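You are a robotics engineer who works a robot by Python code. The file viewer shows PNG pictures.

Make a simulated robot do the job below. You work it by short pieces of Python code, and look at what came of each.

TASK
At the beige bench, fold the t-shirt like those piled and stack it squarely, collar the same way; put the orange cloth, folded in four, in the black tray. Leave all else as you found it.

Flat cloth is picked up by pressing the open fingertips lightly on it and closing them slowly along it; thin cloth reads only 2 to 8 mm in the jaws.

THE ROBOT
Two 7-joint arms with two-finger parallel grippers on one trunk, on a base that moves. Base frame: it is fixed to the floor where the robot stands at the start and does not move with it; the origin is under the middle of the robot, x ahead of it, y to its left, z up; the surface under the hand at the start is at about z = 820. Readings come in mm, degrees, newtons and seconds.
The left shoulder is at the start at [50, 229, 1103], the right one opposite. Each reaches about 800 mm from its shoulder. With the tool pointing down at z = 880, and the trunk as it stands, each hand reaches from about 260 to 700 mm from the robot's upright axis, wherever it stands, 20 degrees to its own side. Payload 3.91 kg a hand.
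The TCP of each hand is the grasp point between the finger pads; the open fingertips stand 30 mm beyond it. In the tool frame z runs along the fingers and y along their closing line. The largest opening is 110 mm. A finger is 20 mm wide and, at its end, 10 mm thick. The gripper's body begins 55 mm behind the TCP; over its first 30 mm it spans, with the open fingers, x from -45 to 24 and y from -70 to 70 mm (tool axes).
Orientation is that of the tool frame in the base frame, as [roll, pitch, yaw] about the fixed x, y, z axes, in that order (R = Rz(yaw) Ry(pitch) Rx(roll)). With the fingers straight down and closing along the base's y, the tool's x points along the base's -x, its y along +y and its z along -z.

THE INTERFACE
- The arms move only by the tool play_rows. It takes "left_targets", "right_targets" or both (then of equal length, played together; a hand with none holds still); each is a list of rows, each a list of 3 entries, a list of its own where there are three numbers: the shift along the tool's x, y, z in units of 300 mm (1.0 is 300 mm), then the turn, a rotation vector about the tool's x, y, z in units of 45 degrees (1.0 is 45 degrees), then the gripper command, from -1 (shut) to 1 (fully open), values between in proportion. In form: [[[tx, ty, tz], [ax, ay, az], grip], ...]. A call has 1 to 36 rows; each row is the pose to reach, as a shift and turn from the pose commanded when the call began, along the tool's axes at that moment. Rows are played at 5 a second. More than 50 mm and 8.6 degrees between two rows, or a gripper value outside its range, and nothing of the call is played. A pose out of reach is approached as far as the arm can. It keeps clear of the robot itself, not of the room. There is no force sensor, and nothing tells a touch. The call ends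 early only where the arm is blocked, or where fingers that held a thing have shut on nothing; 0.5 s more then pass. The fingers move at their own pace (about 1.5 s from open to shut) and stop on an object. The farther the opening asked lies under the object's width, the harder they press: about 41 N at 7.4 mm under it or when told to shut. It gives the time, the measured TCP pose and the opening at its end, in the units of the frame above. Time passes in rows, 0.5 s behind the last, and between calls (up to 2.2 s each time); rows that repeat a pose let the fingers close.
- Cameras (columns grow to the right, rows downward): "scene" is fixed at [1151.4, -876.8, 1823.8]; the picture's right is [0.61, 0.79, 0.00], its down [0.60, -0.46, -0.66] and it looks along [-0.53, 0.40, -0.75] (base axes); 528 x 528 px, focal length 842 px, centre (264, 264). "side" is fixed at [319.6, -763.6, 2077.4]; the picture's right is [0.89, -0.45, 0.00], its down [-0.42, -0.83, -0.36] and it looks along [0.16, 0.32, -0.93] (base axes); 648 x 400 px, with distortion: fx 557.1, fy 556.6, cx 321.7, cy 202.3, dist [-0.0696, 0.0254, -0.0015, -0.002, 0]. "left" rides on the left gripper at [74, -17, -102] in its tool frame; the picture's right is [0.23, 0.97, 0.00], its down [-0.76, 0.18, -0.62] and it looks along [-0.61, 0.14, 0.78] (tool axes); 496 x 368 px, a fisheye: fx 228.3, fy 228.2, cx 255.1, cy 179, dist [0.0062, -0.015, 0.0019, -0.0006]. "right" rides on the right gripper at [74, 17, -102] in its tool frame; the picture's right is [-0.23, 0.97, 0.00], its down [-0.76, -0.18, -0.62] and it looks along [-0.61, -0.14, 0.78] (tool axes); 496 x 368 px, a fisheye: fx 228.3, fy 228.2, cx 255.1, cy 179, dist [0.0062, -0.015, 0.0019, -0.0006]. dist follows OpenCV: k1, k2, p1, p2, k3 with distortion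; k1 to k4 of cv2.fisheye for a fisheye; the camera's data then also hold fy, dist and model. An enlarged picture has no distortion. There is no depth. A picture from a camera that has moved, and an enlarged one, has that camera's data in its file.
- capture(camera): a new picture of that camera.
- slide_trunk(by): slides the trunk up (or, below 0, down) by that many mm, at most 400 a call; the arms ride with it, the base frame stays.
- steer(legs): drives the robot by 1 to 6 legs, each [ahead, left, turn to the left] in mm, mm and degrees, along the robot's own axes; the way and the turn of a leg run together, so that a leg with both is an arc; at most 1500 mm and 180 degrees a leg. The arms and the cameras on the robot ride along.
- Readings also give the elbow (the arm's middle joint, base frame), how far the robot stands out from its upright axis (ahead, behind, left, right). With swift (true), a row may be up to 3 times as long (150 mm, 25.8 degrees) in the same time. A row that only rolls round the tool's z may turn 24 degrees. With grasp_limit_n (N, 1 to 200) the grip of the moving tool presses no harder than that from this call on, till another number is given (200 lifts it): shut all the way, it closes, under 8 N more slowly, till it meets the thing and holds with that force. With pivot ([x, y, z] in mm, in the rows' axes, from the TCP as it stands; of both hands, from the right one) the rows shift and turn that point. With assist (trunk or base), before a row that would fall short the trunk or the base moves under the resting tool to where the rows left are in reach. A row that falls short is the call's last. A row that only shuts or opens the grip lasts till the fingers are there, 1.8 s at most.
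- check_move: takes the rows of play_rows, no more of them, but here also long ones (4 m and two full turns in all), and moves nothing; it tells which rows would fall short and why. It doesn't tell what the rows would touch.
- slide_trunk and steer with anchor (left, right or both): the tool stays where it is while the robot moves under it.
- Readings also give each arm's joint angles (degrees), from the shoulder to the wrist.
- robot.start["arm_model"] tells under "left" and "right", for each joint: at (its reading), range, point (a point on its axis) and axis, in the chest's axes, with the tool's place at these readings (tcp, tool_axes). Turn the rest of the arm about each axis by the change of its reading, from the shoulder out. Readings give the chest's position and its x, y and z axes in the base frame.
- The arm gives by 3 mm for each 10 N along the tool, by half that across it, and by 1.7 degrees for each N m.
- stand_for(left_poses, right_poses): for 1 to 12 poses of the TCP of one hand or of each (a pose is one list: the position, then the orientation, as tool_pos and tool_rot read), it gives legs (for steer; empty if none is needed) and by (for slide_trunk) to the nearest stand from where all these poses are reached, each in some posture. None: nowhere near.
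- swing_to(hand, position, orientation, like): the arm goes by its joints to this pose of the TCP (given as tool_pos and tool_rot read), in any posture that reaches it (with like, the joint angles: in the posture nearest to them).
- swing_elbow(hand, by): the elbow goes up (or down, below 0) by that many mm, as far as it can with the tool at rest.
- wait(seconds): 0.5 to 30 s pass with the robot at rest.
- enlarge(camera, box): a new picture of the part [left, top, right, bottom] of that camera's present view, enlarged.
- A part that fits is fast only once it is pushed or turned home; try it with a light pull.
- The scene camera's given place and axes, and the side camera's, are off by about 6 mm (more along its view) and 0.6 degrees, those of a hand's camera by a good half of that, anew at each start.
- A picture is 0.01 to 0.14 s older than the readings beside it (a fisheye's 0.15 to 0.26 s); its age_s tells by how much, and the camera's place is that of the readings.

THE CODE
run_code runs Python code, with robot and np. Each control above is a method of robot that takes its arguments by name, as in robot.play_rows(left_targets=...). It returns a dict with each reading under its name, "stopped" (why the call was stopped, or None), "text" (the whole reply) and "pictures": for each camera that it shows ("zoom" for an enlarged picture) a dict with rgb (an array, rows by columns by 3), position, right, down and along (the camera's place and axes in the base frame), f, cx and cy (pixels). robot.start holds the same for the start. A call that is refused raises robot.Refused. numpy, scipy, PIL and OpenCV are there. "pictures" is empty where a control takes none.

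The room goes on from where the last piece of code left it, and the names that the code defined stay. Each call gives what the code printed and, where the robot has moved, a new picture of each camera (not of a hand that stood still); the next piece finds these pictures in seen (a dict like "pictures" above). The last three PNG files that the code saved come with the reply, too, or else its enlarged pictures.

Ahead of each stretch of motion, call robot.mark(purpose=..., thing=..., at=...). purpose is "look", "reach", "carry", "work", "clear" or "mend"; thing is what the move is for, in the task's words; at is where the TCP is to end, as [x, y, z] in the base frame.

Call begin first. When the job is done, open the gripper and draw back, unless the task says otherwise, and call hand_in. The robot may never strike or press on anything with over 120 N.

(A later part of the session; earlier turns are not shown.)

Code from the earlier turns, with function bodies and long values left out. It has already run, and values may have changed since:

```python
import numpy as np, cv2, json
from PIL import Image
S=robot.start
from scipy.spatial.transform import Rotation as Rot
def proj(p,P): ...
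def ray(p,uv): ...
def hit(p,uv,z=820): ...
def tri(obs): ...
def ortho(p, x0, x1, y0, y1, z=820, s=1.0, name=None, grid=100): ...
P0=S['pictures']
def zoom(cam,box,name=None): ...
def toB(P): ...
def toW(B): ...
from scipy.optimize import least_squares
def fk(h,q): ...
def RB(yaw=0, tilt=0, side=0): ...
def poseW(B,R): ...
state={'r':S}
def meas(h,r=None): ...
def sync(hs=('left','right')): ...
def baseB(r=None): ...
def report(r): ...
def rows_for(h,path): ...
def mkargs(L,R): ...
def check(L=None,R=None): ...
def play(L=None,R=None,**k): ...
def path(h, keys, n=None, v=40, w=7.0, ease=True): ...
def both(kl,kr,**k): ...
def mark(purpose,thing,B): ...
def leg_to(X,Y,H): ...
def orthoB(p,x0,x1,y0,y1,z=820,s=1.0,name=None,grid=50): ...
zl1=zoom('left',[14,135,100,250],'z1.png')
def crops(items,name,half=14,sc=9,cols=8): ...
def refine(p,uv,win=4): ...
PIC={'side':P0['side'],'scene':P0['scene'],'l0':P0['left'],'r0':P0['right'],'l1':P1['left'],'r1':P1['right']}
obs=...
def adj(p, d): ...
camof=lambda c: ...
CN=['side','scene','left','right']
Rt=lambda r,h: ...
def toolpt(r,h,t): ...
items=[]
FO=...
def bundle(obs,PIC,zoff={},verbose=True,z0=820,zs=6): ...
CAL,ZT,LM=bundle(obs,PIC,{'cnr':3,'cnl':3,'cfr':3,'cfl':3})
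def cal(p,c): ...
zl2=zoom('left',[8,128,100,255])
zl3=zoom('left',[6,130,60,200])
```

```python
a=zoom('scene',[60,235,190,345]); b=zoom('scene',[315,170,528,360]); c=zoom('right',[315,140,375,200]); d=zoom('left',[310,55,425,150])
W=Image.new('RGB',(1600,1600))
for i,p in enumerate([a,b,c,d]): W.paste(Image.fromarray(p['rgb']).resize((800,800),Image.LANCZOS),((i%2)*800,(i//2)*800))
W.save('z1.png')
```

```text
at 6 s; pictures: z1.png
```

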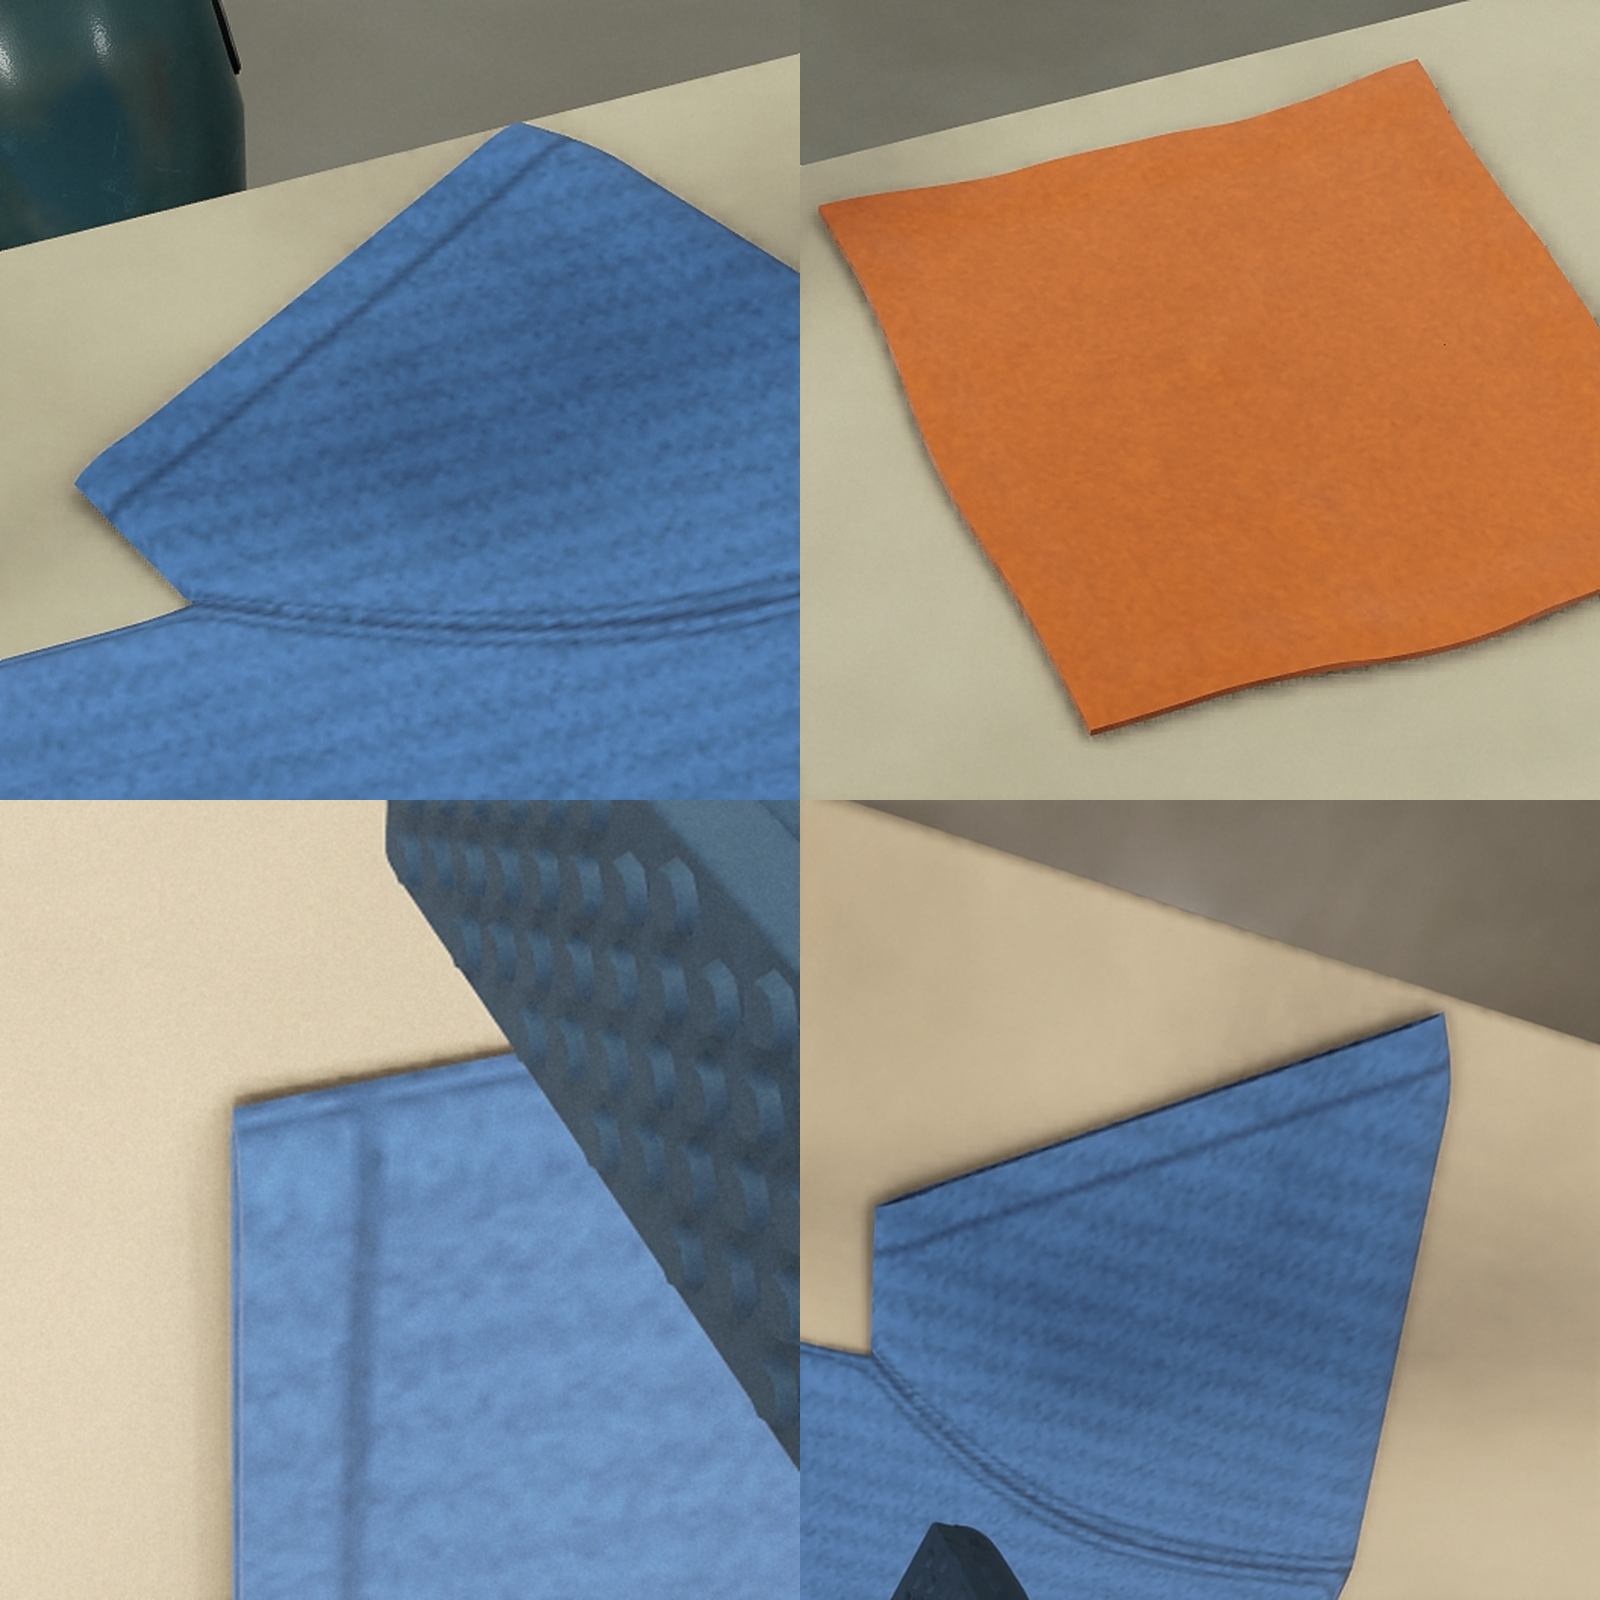

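```python
ZT=819.
def K(x,y,h,R,gap):
    # pose by fingertips: middle of the tips over (x,y), their lowest edge h above the bench
    tip=np.array([x,y,ZT+h+9*abs(R[2,0])+min(gap/2+10,65)*abs(R[2,1])]); return (tip-30*R[:,2],R,gap)
def tipB(h,r=None):
    p,R=meas(h,r); return p+30*R[:,2]
gL=np.array([467,-378.]); gR=np.array([571,-816.])
RL=RB(32,30); RR=RB(0,30)
L=[K(*gL,45,RL,56),K(*gL,0,RL,56)]; R=[K(*gR,45,RR,56),K(*gR,0,RR,56)]
check(L,R)
# later stages, shifted as the robot will then stand
def sh(k,dx,dy=0): return (k[0]-np.array([dx,dy,0]),k[1],k[2])
check(L+[K(400,-385,25,RB(25,10),0)],R+[K(504,-790,25,RB(0,10),0)])
check([sh(K(400-140,-385,25,RB(25,10),0),-140),sh(K(400,-385,175,RB(10,5),0),-140),sh(K(500,-385,175,RB(0,0),0),-140)],[sh(K(504-140,-790,25,RB(0,10),0),-140),sh(K(470,-790,75,RB(0,0),0),-140)][:1]+[sh(K(430,-790,75,RB(0,0),0),-140),sh(K(475,-790,75,RB(0,0),0),-140)])
for X in [200,240]:
  check([sh(K(500,-385,175,RB(0,0),0),X-105),sh(K(650,-385,15,RB(-25,-35),0),X-105)],[sh(K(475,-790,75,RB(0,0),0),X-105),sh(K(545,-790,15,RB(0,-35),0),X-105)])
```

```text
every row is in reach
left hand would fall short: row 3 (row 3: joint 4 at its end (1 is at the shoulder); short by 11.0 mm and 3.0 degrees; the last pose is in reach with the trunk moved by 50.0 mm; with assist the robot looks for a place from which the rows are in reach)
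left hand would fall short: row 1 (row 1: joint 4 at its end (1 is at the shoulder); short by 6.0 mm and 1.0 degrees; another posture of the arm reaches the last pose; with assist the robot looks for a place from which the rows are in reach)
every row is in reach
right hand would fall short: row 1 (row 1: joint 4 at its end (1 is at the shoulder); short by 74.0 mm and 0.0 degrees; another posture of the arm reaches the last pose; with assist the robot looks for a place from which the rows are in reach)
at 6 s; pictures: scene, side
```

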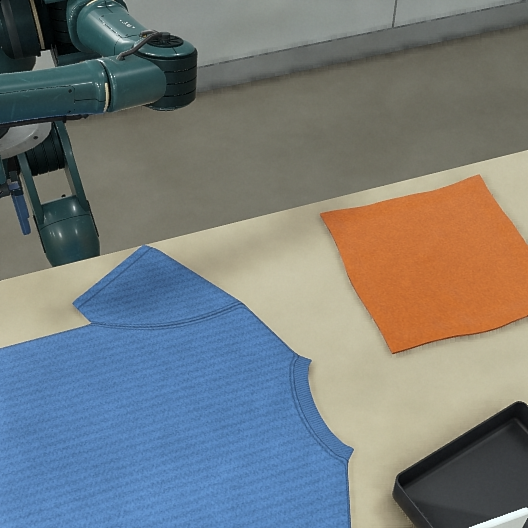

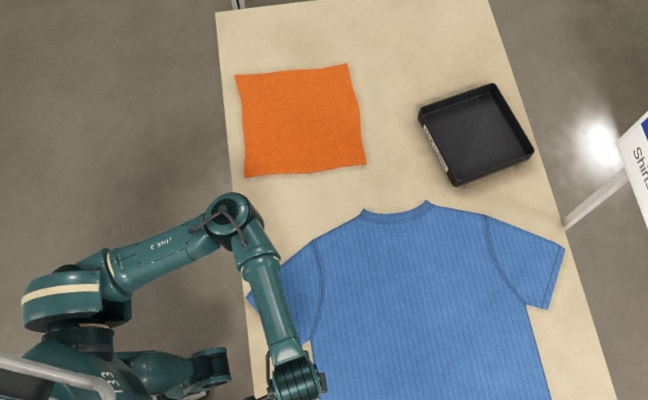

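```python
mark('reach','t-shirt',K(*gL,0,RL,56)[0])
L,R=both([K(*gL,40,RL,56)],[K(*gR,40,RR,56)],v=32,w=6)
print(len(L)); r=play(L,R)
```

```text
10
t 8.1 stopped None base [ 105.7 -575.5    0.3] chest z 1104.1
  left [ 453.9 -386.3  890.1] err [-0.4 -0.4  0.6] [0.2 0.1 0.1] gap 55.9 q [  94.   45. -107.  141. -122.   98.  -51.] elbow [ 384. -143. 1115.]
  right [ 556.6 -816.   889.2] err [ 0.6 -0.  -0.3] [ 0.1  0.3 -0.1] gap 55.9 q [-51. 133.  32. 126.  59. -46.  89.] elbow [  337. -1025.  1230.]
at 8 s; pictures: scene, right, left, side
```

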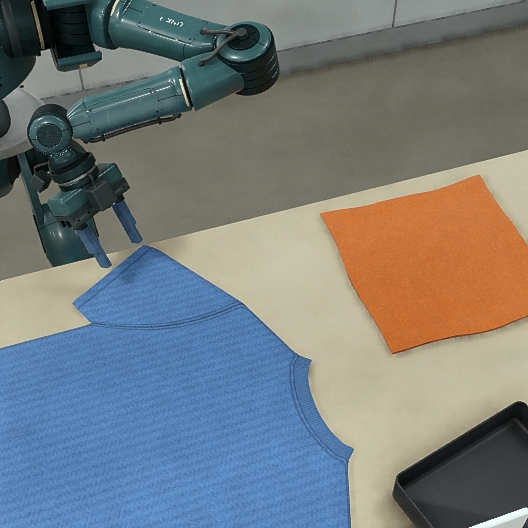

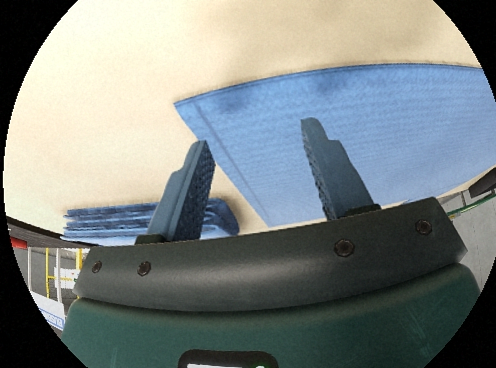

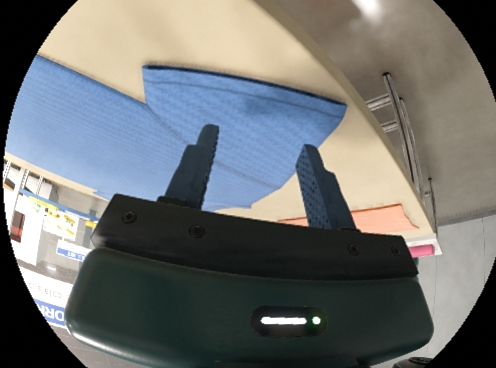

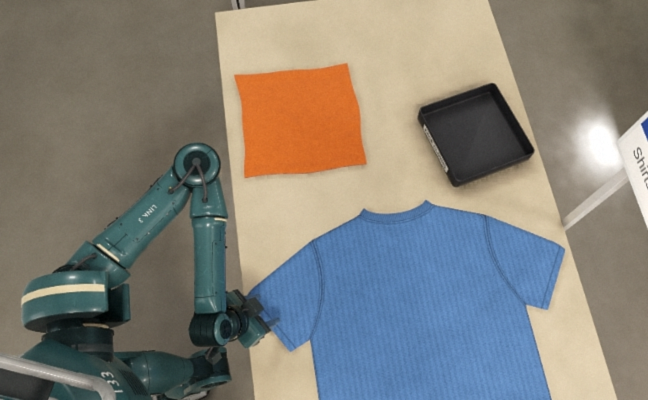

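```python
P2=dict(seen); PIC['l2']=P2['left']; PIC['r2']=P2['right']
new={'stip':{'l2':(346,103)},'slow':{'l2':(143.5,66)},'pit':{'l2':(145,102)},'hem':{'r2':(173.5,103.5)},'cnr':{'l2':(402,204)}}
items=[]
for k,o in new.items():
    for c in o:
        obs[k][c]=tuple(refine(PIC[c],o[c],3)); items.append((k+' '+c,PIC[c],obs[k][c]))
crops(items,'c1.png',half=14,sc=9,cols=5)
CAL,ZT_,LM=bundle(obs,PIC,{'cnr':3,'cnl':3,'cfr':3,'cfl':3})
for k,c,h in[('stip','l2','left'),('slow','l2','left'),('hem','r2','right')]:
    print(k,[toB(hit(cal(PIC[c],h),obs[k][c],z)) for z in (817,820,823)])
zp2=zoom('right',[55,185,250,260]); Image.fromarray(zp2['rgb']).resize((1400,1400),Image.LANCZOS).save('z1.png')
zp3=zoom('right',[175,185,290,245]); Image.fromarray(zp3['rgb']).resize((992,992),Image.LANCZOS).save('z2.png')
```

```text
z 818.53445338141 +- 1.5693823913074936 cost 24.32407861088793 w 9.190812033712096
side [0.61, -2.23, 6.5, 0.36, 0.28, -0.3]
scene [0.75, -1.88, 1.66, 0.26, 0.51, -0.03]
left [-1.66, -2.25, -1.04, -0.23, -0.37, 0.36]
right [0.38, -0.59, 15.76, 0.33, -0.15, -0.06]
{'l0': array([ 0.1,  0.9, -2.6,  0. , -0. ,  0.1]), 'r0': array([ 0.5, -1.9,  2.6,  0.1,  0. , -0.4]), 'l1': array([-1.5,  2.1, -1.3, -0.1,  0. ,  0.1]), 'r1': array([-0.7, -0.1,  0.2,  0. , -0. , -0. ]), 'l2': array([-1.6,  0.3, -0.2, -0.1, -0.2,  0. ]), 'r2': array([ 0.9, -5. , -0.4,  0.1,  0. ,  0. ])}
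cnr [448.5 -38.3 821.5]
cnl [450.1 264.1 821.5]
cfr [752.6 -45.6 821.5]
cfl [752.3 257.6 821.5]
stip [ 421.4 -335.6  820.5]
slow [ 506.1 -469.2  820.5]
pit [ 551.5 -449.8  820.5]
hem [ 556.2 -864.1  820.5]
coln [ 723.4 -162.1  820.5]
colf [ 876.7 -162.2  820.5]
ftip [1181.4 -334.   820.5]
flow [1097.7 -466.1  820.5]
[-0.3 -0.3 -0.1 -0.5 -0.7 -0.1  0.3  0.   0.2  0.6 -0.3  0.2  0.   0.  -0.   0.6  0.5  0.  -0.8 -0.5  1.6  1.2  0.2 -0.8  0.6  0.4 -0.  -0.  -0.  -0.3  0.7
  0.1 -0.6 -0.2  0.1 -0.  -0.1 -0.1  0.2 -0.3  0.3  1.   0.8 -0.1 -0.5  0.   0.2 -0.9 -0.3  0.  -0.9 -0.6  0.2  0.3  0.2 -0.4 -0.2  1.4 -0.2  0.2 -0.1 -0.
  0.1 -0.2 -0.2  0.3  0.2 -0.1 -0.1  0.4 -0.2 -0.1 -0.9  0.6 -0.2  0.3  2.   1.   0.1 -0.4 -0.7 -0.3  0.4 -0.5 -0.3 -2.4  0.2  0.1  0.4  0.5 -0.1 -0.4 -0.2
 -0.8 -0.2 -0.1 -0.4 -0.7 -0.   0.4  0.4  0.7]
stip [array([ 421. , -331.1,  817. ]), array([ 419.7, -334.4,  820. ]), array([ 418.4, -337.7,  823. ])]
slow [array([ 508.6, -467.6,  817. ]), array([ 505.1, -467.6,  820. ]), array([ 501.6, -467.5,  823. ])]
hem [array([ 565.8, -870.9,  817. ]), array([ 563. , -869.1,  820. ]), array([ 560.2, -867.3,  823. ])]
at 8 s; pictures: c1.png, z1.png, z2.png
```

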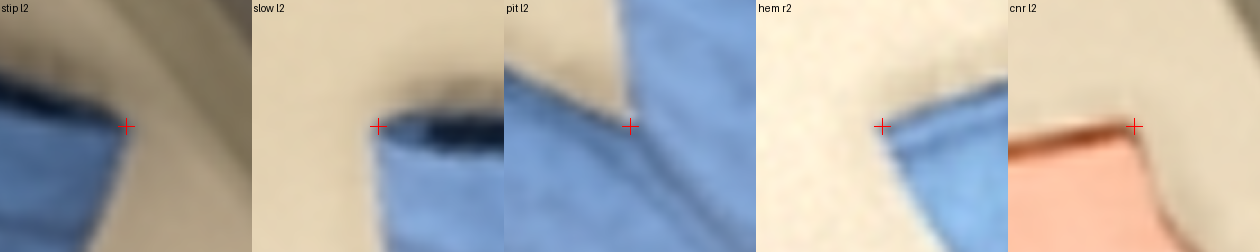

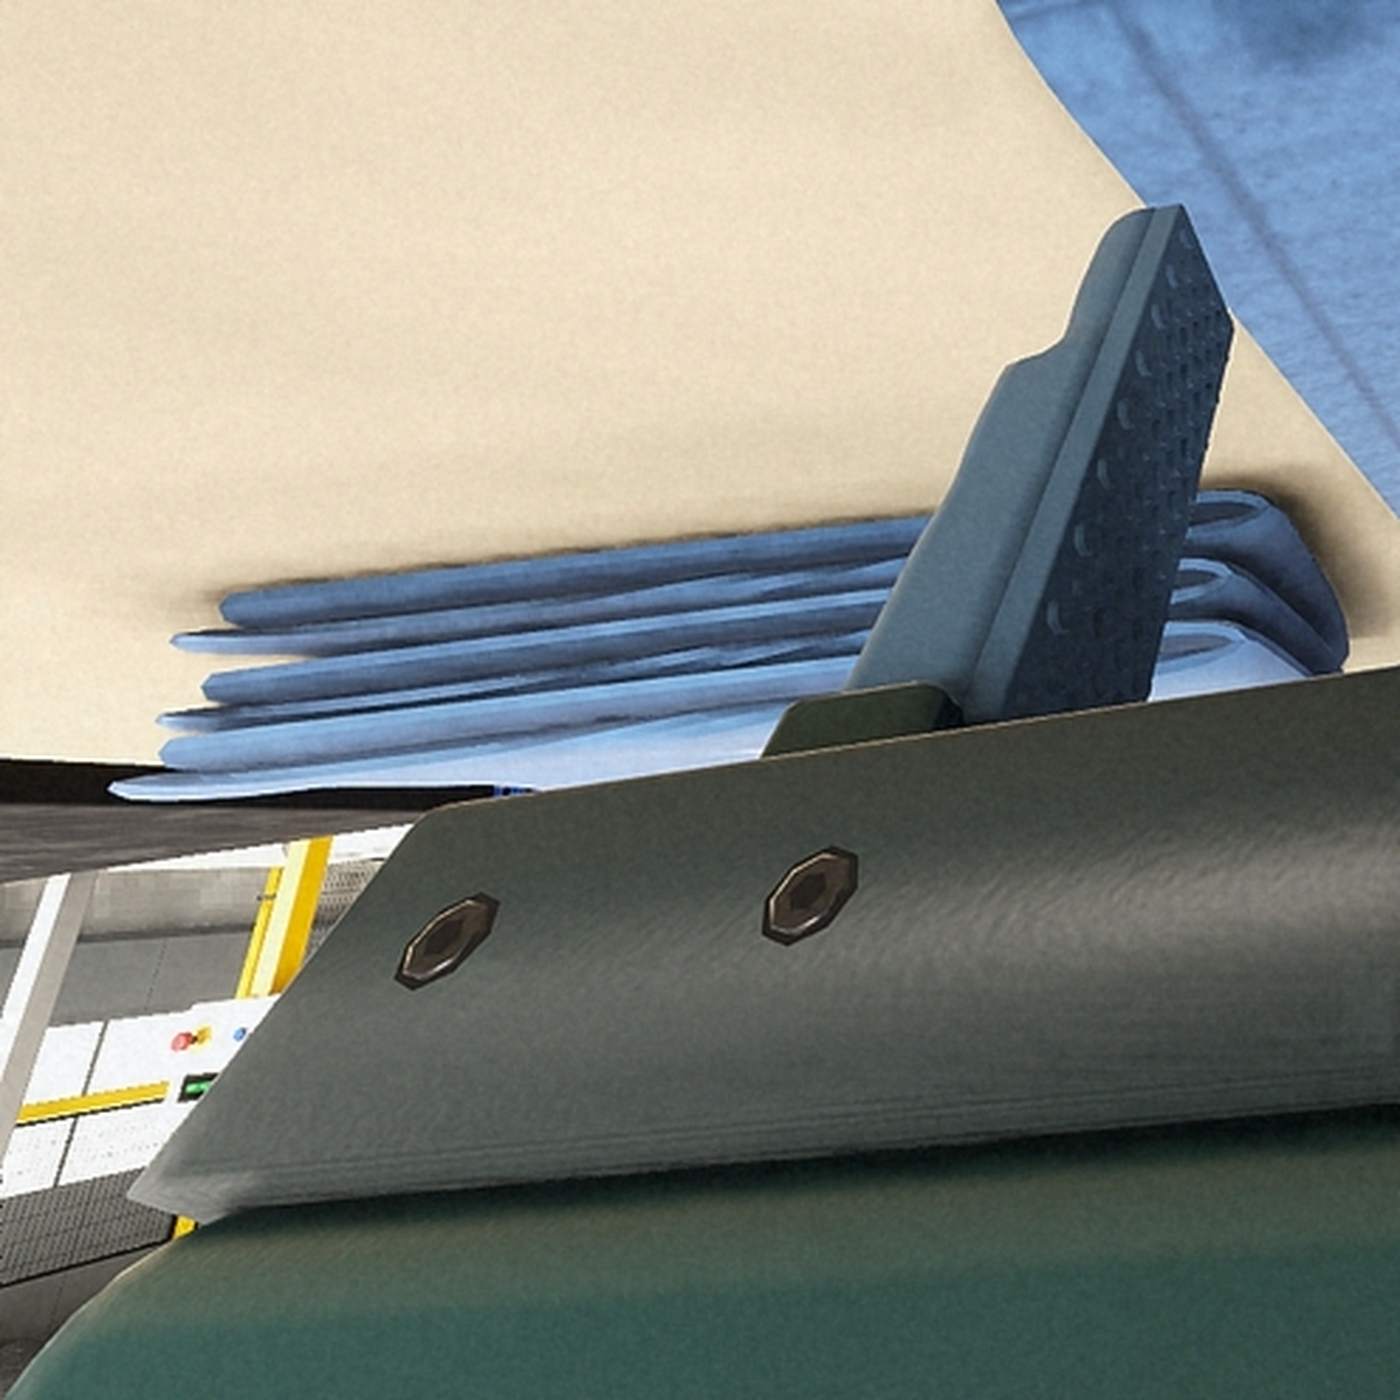

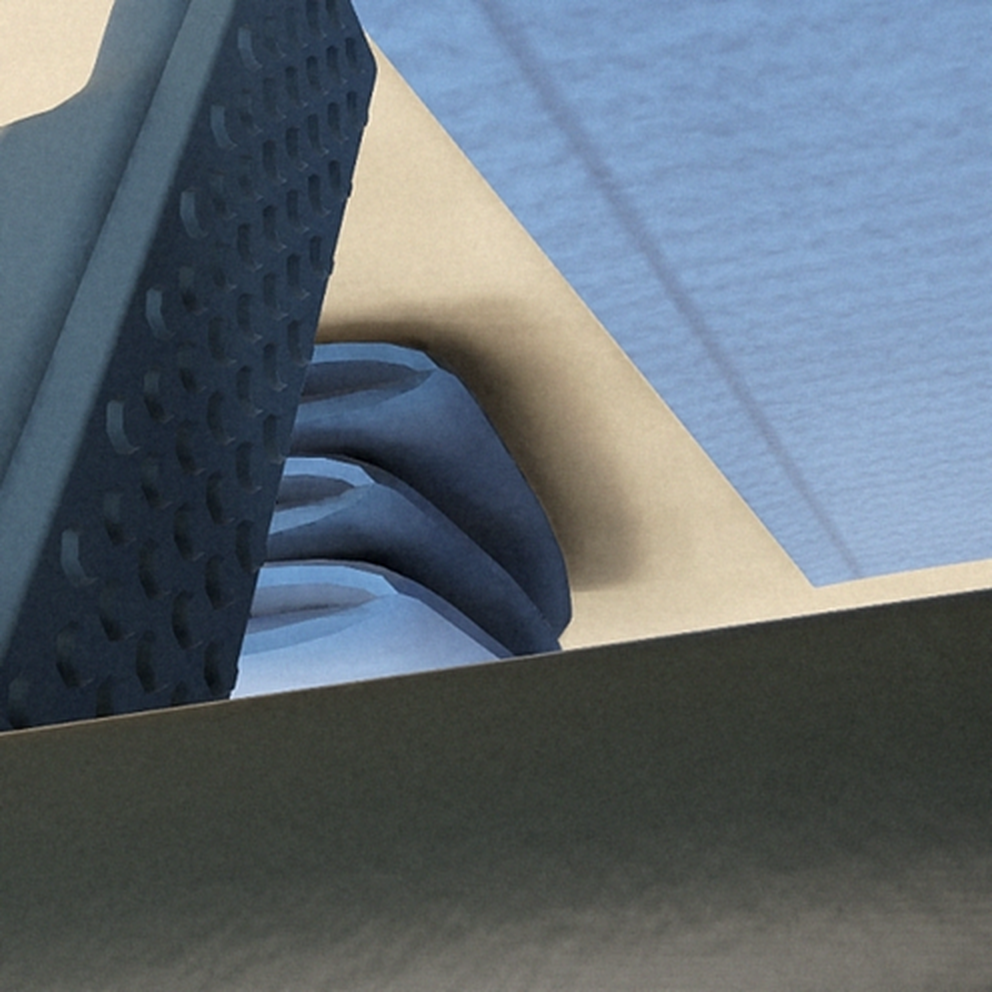

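```python
A=cal(zl1,'left'); Bz=cal(zp3,'right'); A3=cal(zl3,'left'); B2=cal(zp2,'right')
for a,b in [((431,169),(433,372)),((398,178),(368,485)),((381,189),(398,592))]:
    X,e=tri([(A,a),(Bz,np.array(b)/2)]); print(toB(X),e)
X,e=tri([(A3,(37/2,760/2)),(B2,np.array((222,605))*496/1400)]); print('bottom hem corner',toB(X),e)
X,e=tri([(A3,(2/2,760/2)),(B2,np.array((172,640))*496/1400)]); print('bottom shoulder corner',toB(X),e)
print('far hem',toB(hit(Bz,(813/2,586/2),820)))
orthoB(A,650,1100,-1350,-830,z=872,s=2,name='o1.png')
```

```text
[ 740.8 -890.2  836.7] [np.float64(4.0), np.float64(4.0)]
[ 740.  -902.3  854.6] [np.float64(3.6), np.float64(3.6)]
[ 734.6 -896.9  874.5] [np.float64(2.7), np.float64(2.7)]
bottom hem corner [  695.4 -1186.6   829.7] [np.float64(2.1), np.float64(2.1)]
bottom shoulder corner [  694.2 -1196.9   837.9] [np.float64(3.3), np.float64(3.3)]
far hem [1100.4 -877.8  820. ]
at 8 s; pictures: o1.png
```

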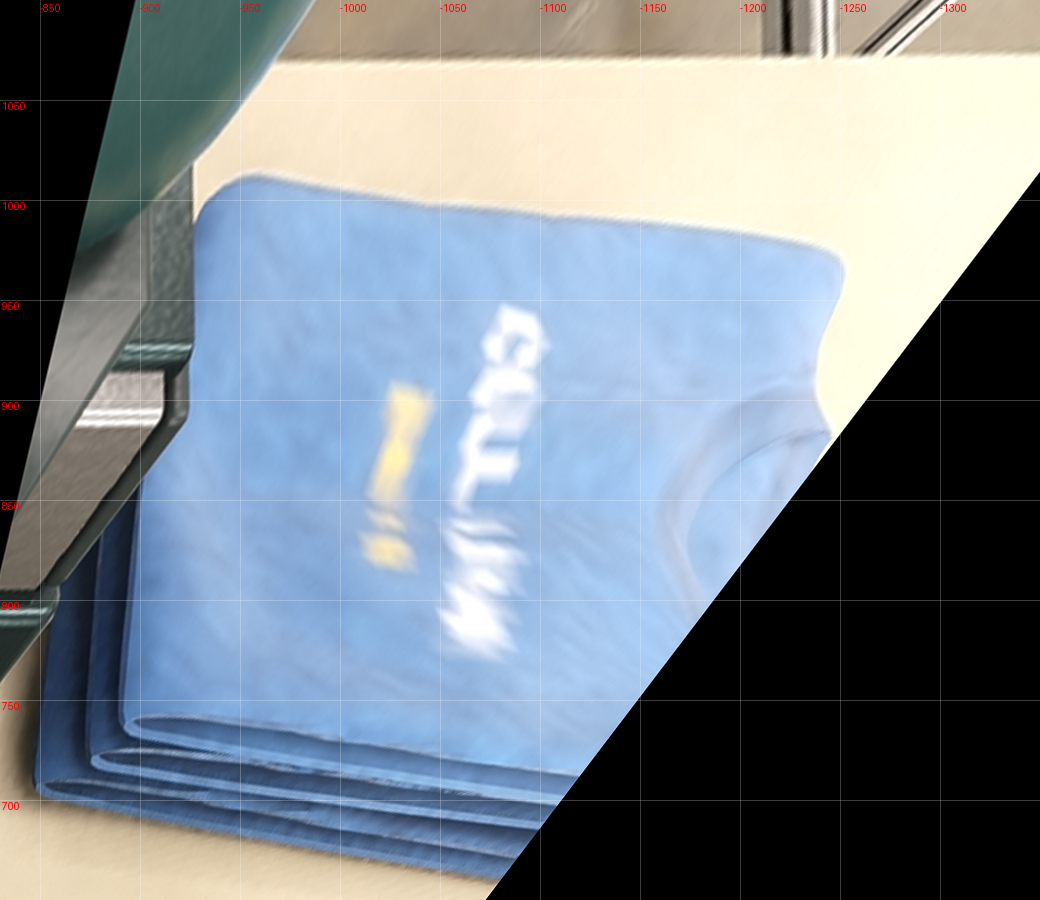

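```python
gL=np.array([470,-375.]); gR=np.array([579,-818.])
L=[K(*gL,h,RL,56) for h in (26,13,5,0,-3)]; R=[K(*gR,h,RR,56) for h in (29,17,10,5,2)]
r=play(L,R); print(tipB('left'),tipB('right'))
```

```text
t 9.4 stopped None base [ 105.7 -575.5    0.3] chest z 1103.7
  left [ 457.1 -383.3  851. ] err [-0.2 -0.3  4.5] [ 0.2 -0.3  0.2] gap 55.9 q [  90.   44. -112.  138. -130.   95.  -50.] elbow [ 387. -146. 1097.]
  right [ 564.3 -818.3  857.5] err [ 0.3 -0.3  6. ] [ 0.  -0.5 -0. ] gap 56.0 q [-58. 134.  32. 123.  52. -45.  93.] elbow [  353. -1022.  1209.]
[ 469.9 -375.2  825.1] [ 579.5 -818.3  831.7]
at 10 s; pictures: scene, right, left, side
```

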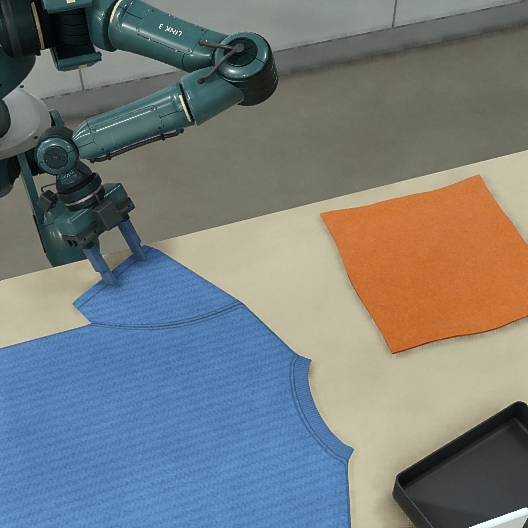

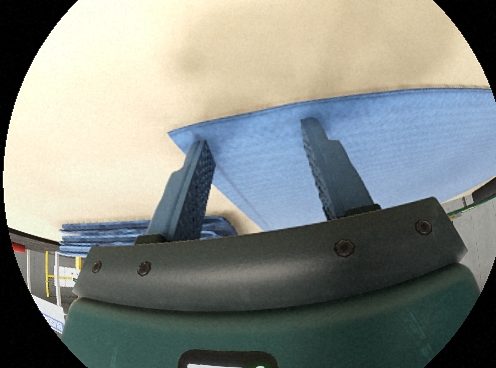

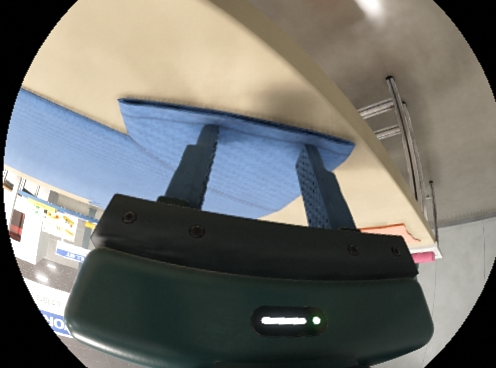

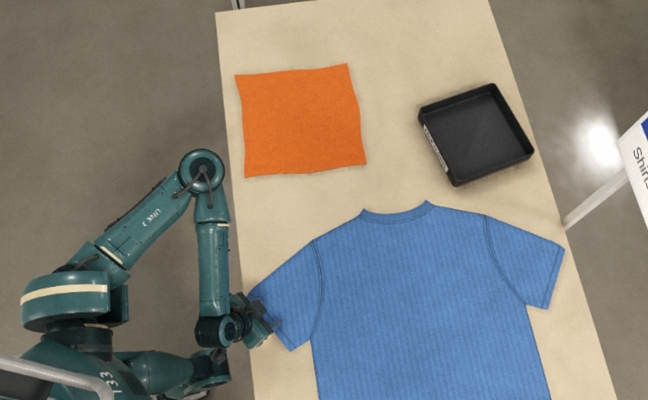

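```python
mark('work','t-shirt',K(*gL,0,RL,0)[0])
gaps=[49,42,35,28,21,14,7,0,0,0]
L=[K(*gL,-2,RL,g) for g in gaps]
R=[K(gR[0],gR[1]+(56-g)*0.38,4.5,RR,g) for g in gaps]
r=play(L,R); print(tipB('left'),tipB('right'))
def handzoom(name='z1.png',box=[150,70,370,240]):
    W=Image.new('RGB',(1600,800))
    for i,h in enumerate(['left','right']): W.paste(Image.fromarray(zoom(h,box)['rgb']).resize((800,800),Image.LANCZOS),(i*800,0))
    W.save(name)
handzoom()
```

```text
t 11.8 stopped None base [ 105.7 -575.5    0.3] chest z 1103.3
  left [ 457.2 -383.6  851.1] err [-0.1 -0.6  3.6] [-0.1 -0.3  0.1] gap 6.6 q [  90.   44. -112.  138. -130.   94.  -50.] elbow [ 386. -145. 1097.]
  right [ 564.7 -797.2  858. ] err [ 0.7 -0.5  4. ] [-0.1 -0.4  0. ] gap 3.4 q [-59. 137.  35. 123.  52. -47.  96.] elbow [  367. -1008.  1210.]
[ 470.  -375.6  825.2] [ 579.9 -797.2  832.1]
at 12 s; pictures: scene, right, left, side, z1.png
```

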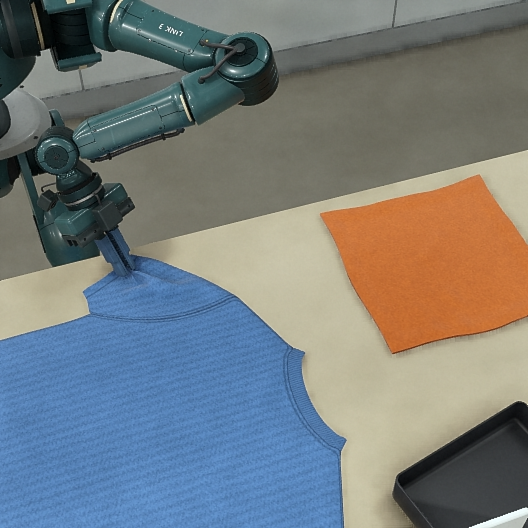

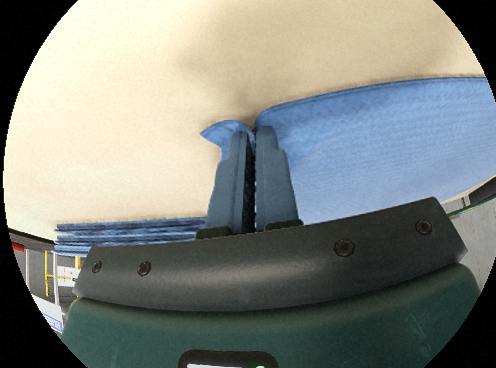

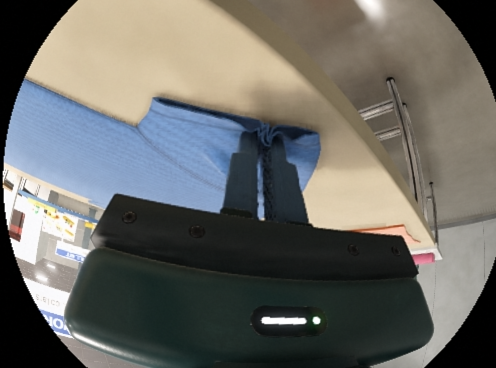

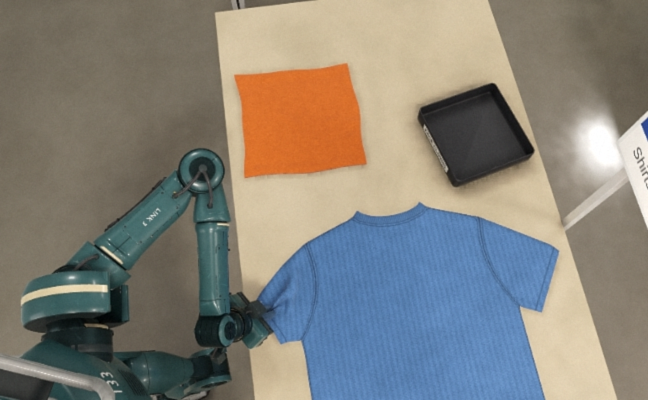

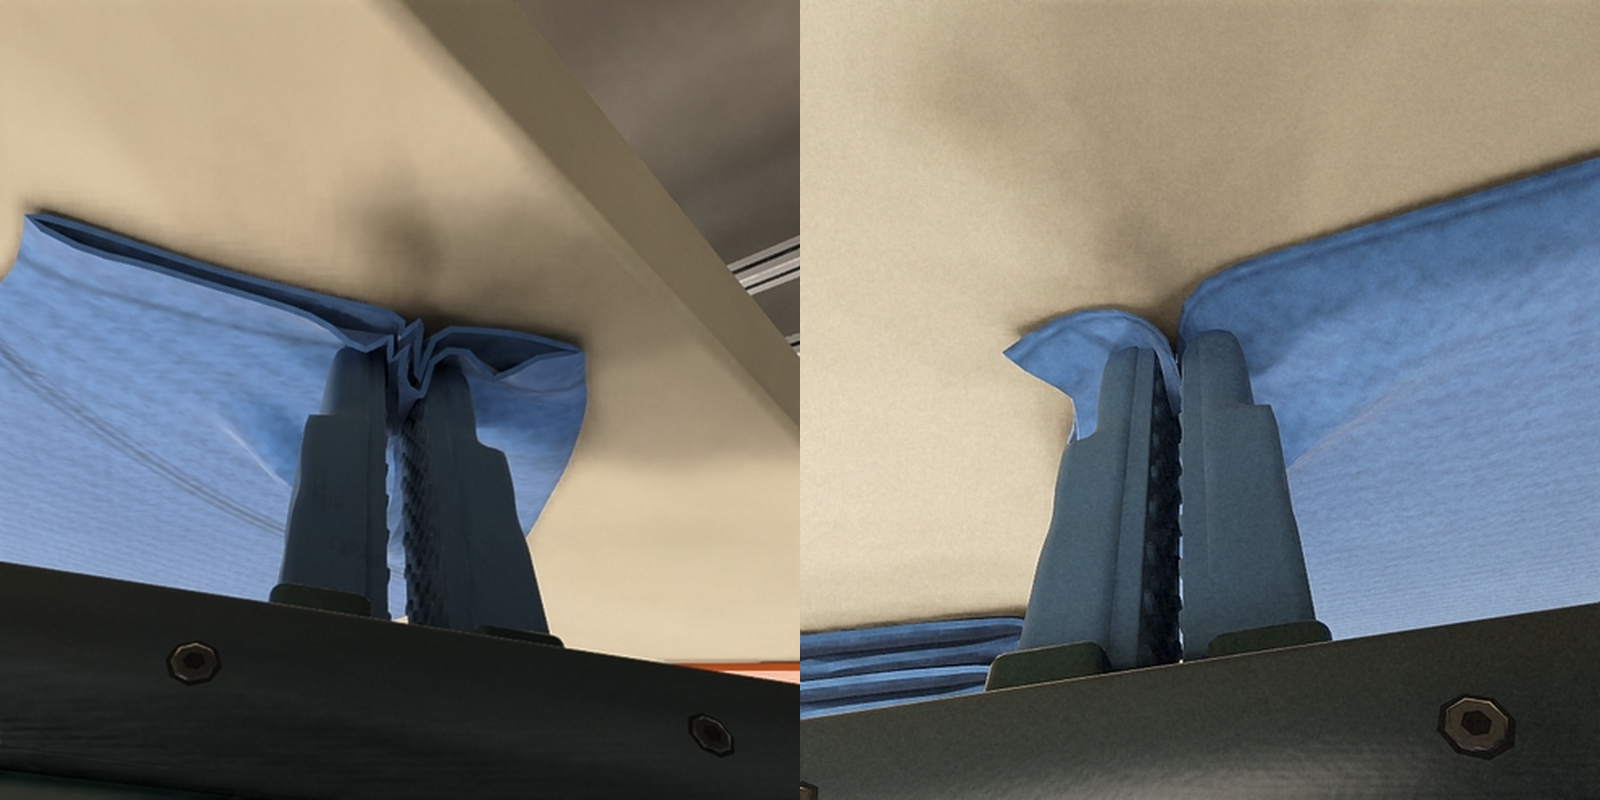

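```python
def bluemask(rgb):
    g=rgb.astype(float); return ((g[...,2]-g[...,0])/(g.sum(-1)+30)>0.08)
def farpts(p=None):
    p=cal(p or seen['side'],'side')
    im=np.array(orthoB(p,380,1250,-750,-100,z=821,s=1,grid=0)); m=bluemask(im)
    out={}
    for Y in (-520,-560,-600,-630):
        col=m[:,int(-100-Y)]; i=np.nonzero(col)[0]
        if len(i): out[Y]=(1250-i.min(),1250-i.max())
    i,j=np.nonzero(m); k=i.argmin(); out['tip']=(1250-i[k],-100-j[k]); out['collarY']=-100-j.min()
    return out
print(farpts(P2['side'])); print(farpts())
orthoB(cal(seen['side'],'side'),380,1250,-750,-100,z=821,s=1.5,name='o1.png')
L=[K(*gL,20,RL,0),K(430,-378,35,RB(28,15),0)]; R=[K(579,-797,25,RR,0),K(539,-797,35,RB(0,15),0)]
check(L,R)
```

```text
{-520: (np.int64(1049), np.int64(555)), -560: (np.int64(1050), np.int64(555)), -600: (np.int64(1050), np.int64(687)), -630: (np.int64(1050), np.int64(875)), 'tip': (np.int64(1179), np.int64(-332)), 'collarY': np.int64(-100)}
{-520: (np.int64(1034), np.int64(539)), -560: (np.int64(1034), np.int64(540)), -600: (np.int64(1035), np.int64(687)), -630: (np.int64(1036), np.int64(875)), 'tip': (np.int64(1163), np.int64(-334)), 'collarY': np.int64(-100)}
every row is in reach
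at 12 s; pictures: scene, side, o1.png
```

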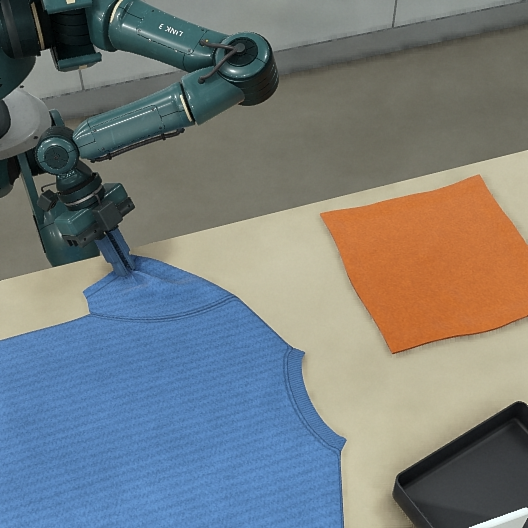

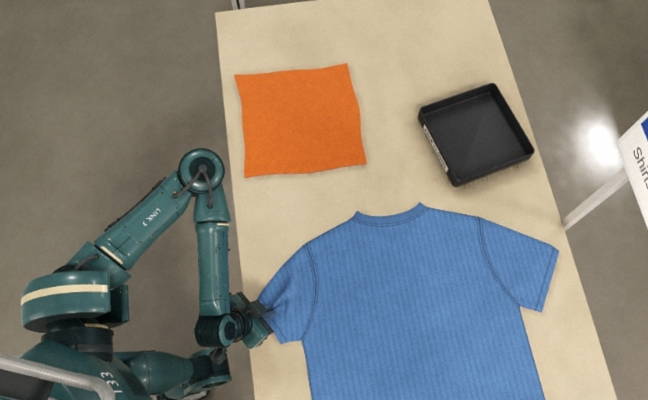

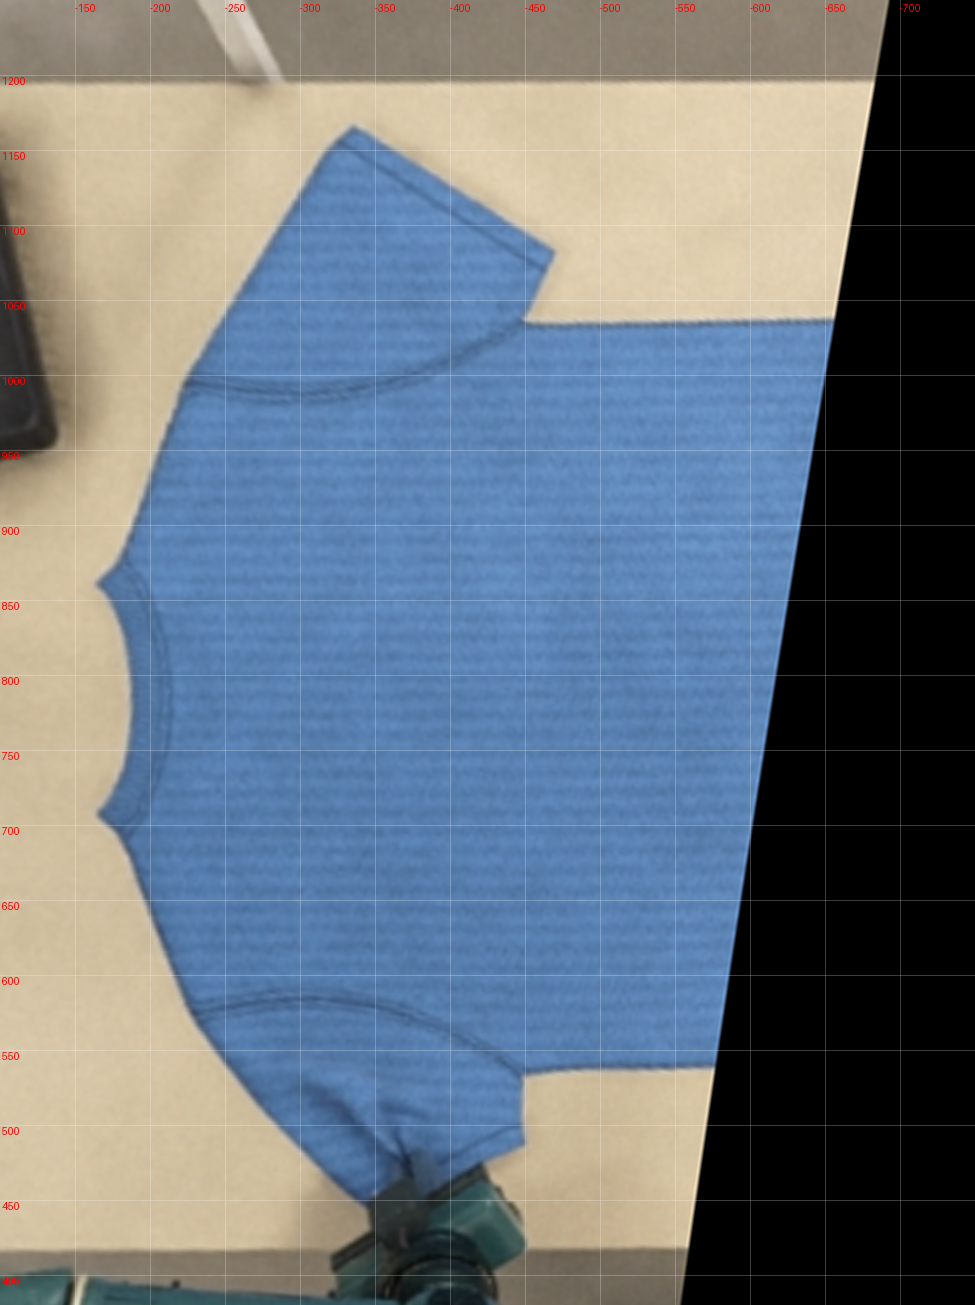

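```python
mark('work','t-shirt',K(270,-378,35,RB(28,15),0)[0])
L,R=both([K(462,-375,18,RB(31,27),0),K(430,-378,30,RB(28,15),0)],[K(571,-797,24,RB(0,27),0),K(539,-797,36,RB(0,15),0)],v=16,w=4)
r=play(L,R)
f=farpts(robot.capture(camera='side')['pictures']['side']); print(f)
if r['left_finger_gap']>1.5 and r['right_finger_gap']>1.5:
    c=f[-560][0]-248; back=float(np.clip(c-584,120,175)); print('back',back)
    r=robot.steer(legs=[[-back,0,0]]); state['r']=r; sync(); report(r)
    print(farpts(robot.capture(camera='side')['pictures']['side']))
```

```text
t 13.5 stopped None base [ 105.7 -575.5    0.3] chest z 1103.4
  left [ 423.2 -382.2  880.8] err [ 0.1 -0.6  0.5] [-0.2 -0.3  0.3] gap 6.4 q [  95.   54. -105.  142. -111.   88.  -62.] elbow [ 351. -111. 1114.]
  right [ 531.3 -796.8  886.5] err [0.1 0.2 0.2] [0.1 0.  0. ] gap 3.4 q [-50. 138.  35. 122.  86. -48.  73.] elbow [  349. -1005.  1241.]
{-520: (np.int64(995), np.int64(502)), -560: (np.int64(996), np.int64(502)), -600: (np.int64(997), np.int64(687)), -630: (np.int64(998), np.int64(875)), 'tip': (np.int64(1125), np.int64(-331)), 'collarY': np.int64(-165)}
back 164.0
t 15.6 stopped None base [ -61.5 -582.1    0.6] chest z 1103.2
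  left [ 259.4 -382.6  881.3] err [0. 0. 0.] [0. 0. 0.] gap 6.4 q [  95.   54. -105.  142. -111.   88.  -62.] elbow [ 187. -110. 1114.]
  right [ 367.9 -797.7  886.9] err [0. 0. 0.] [0. 0. 0.] gap 3.4 q [-50. 138.  35. 122.  85. -48.  73.] elbow [  186. -1006.  1242.]
{-520: (np.int64(824), np.int64(381)), -560: (np.int64(826), np.int64(421)), -600: (np.int64(827), np.int64(687)), 'tip': (np.int64(949), np.int64(-321)), 'collarY': np.int64(-164)}
at 16 s; pictures: scene, right, left, side
```

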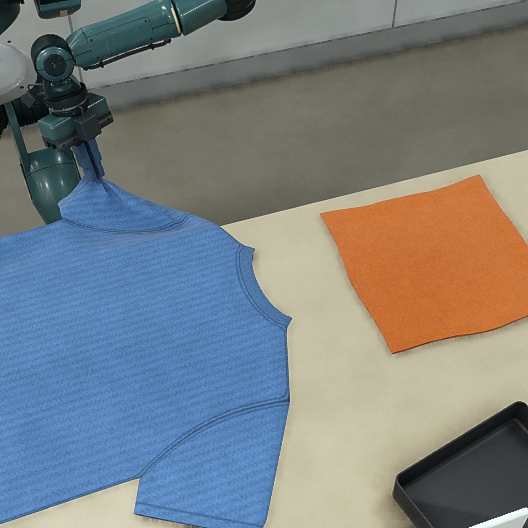

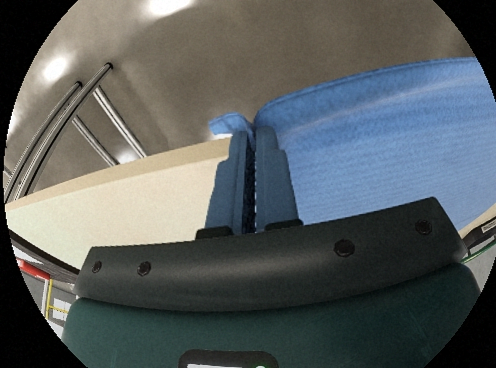

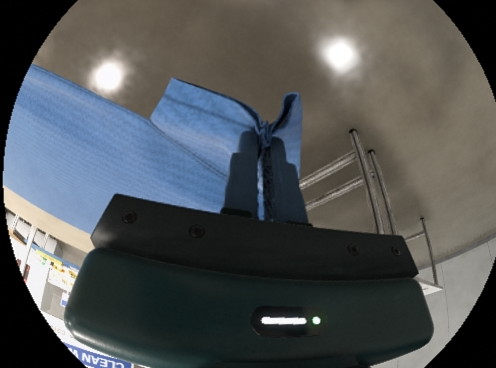

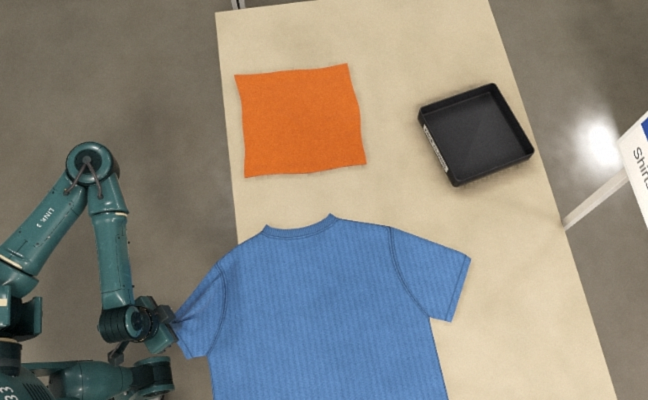

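```python
P3=dict(seen)
a=orthoB(cal(seen['side'],'side'),200,1050,-750,-100,z=821,s=1.3); b=orthoB(cal(seen['scene'],'scene'),200,1050,-850,-100,z=821,s=1.3)
W=Image.new('RGB',(a.width+b.width,a.height)); W.paste(a,(0,0)); W.paste(b,(a.width,0)); W.save('o1.png')
```

```text
at 16 s; pictures: o1.png
```

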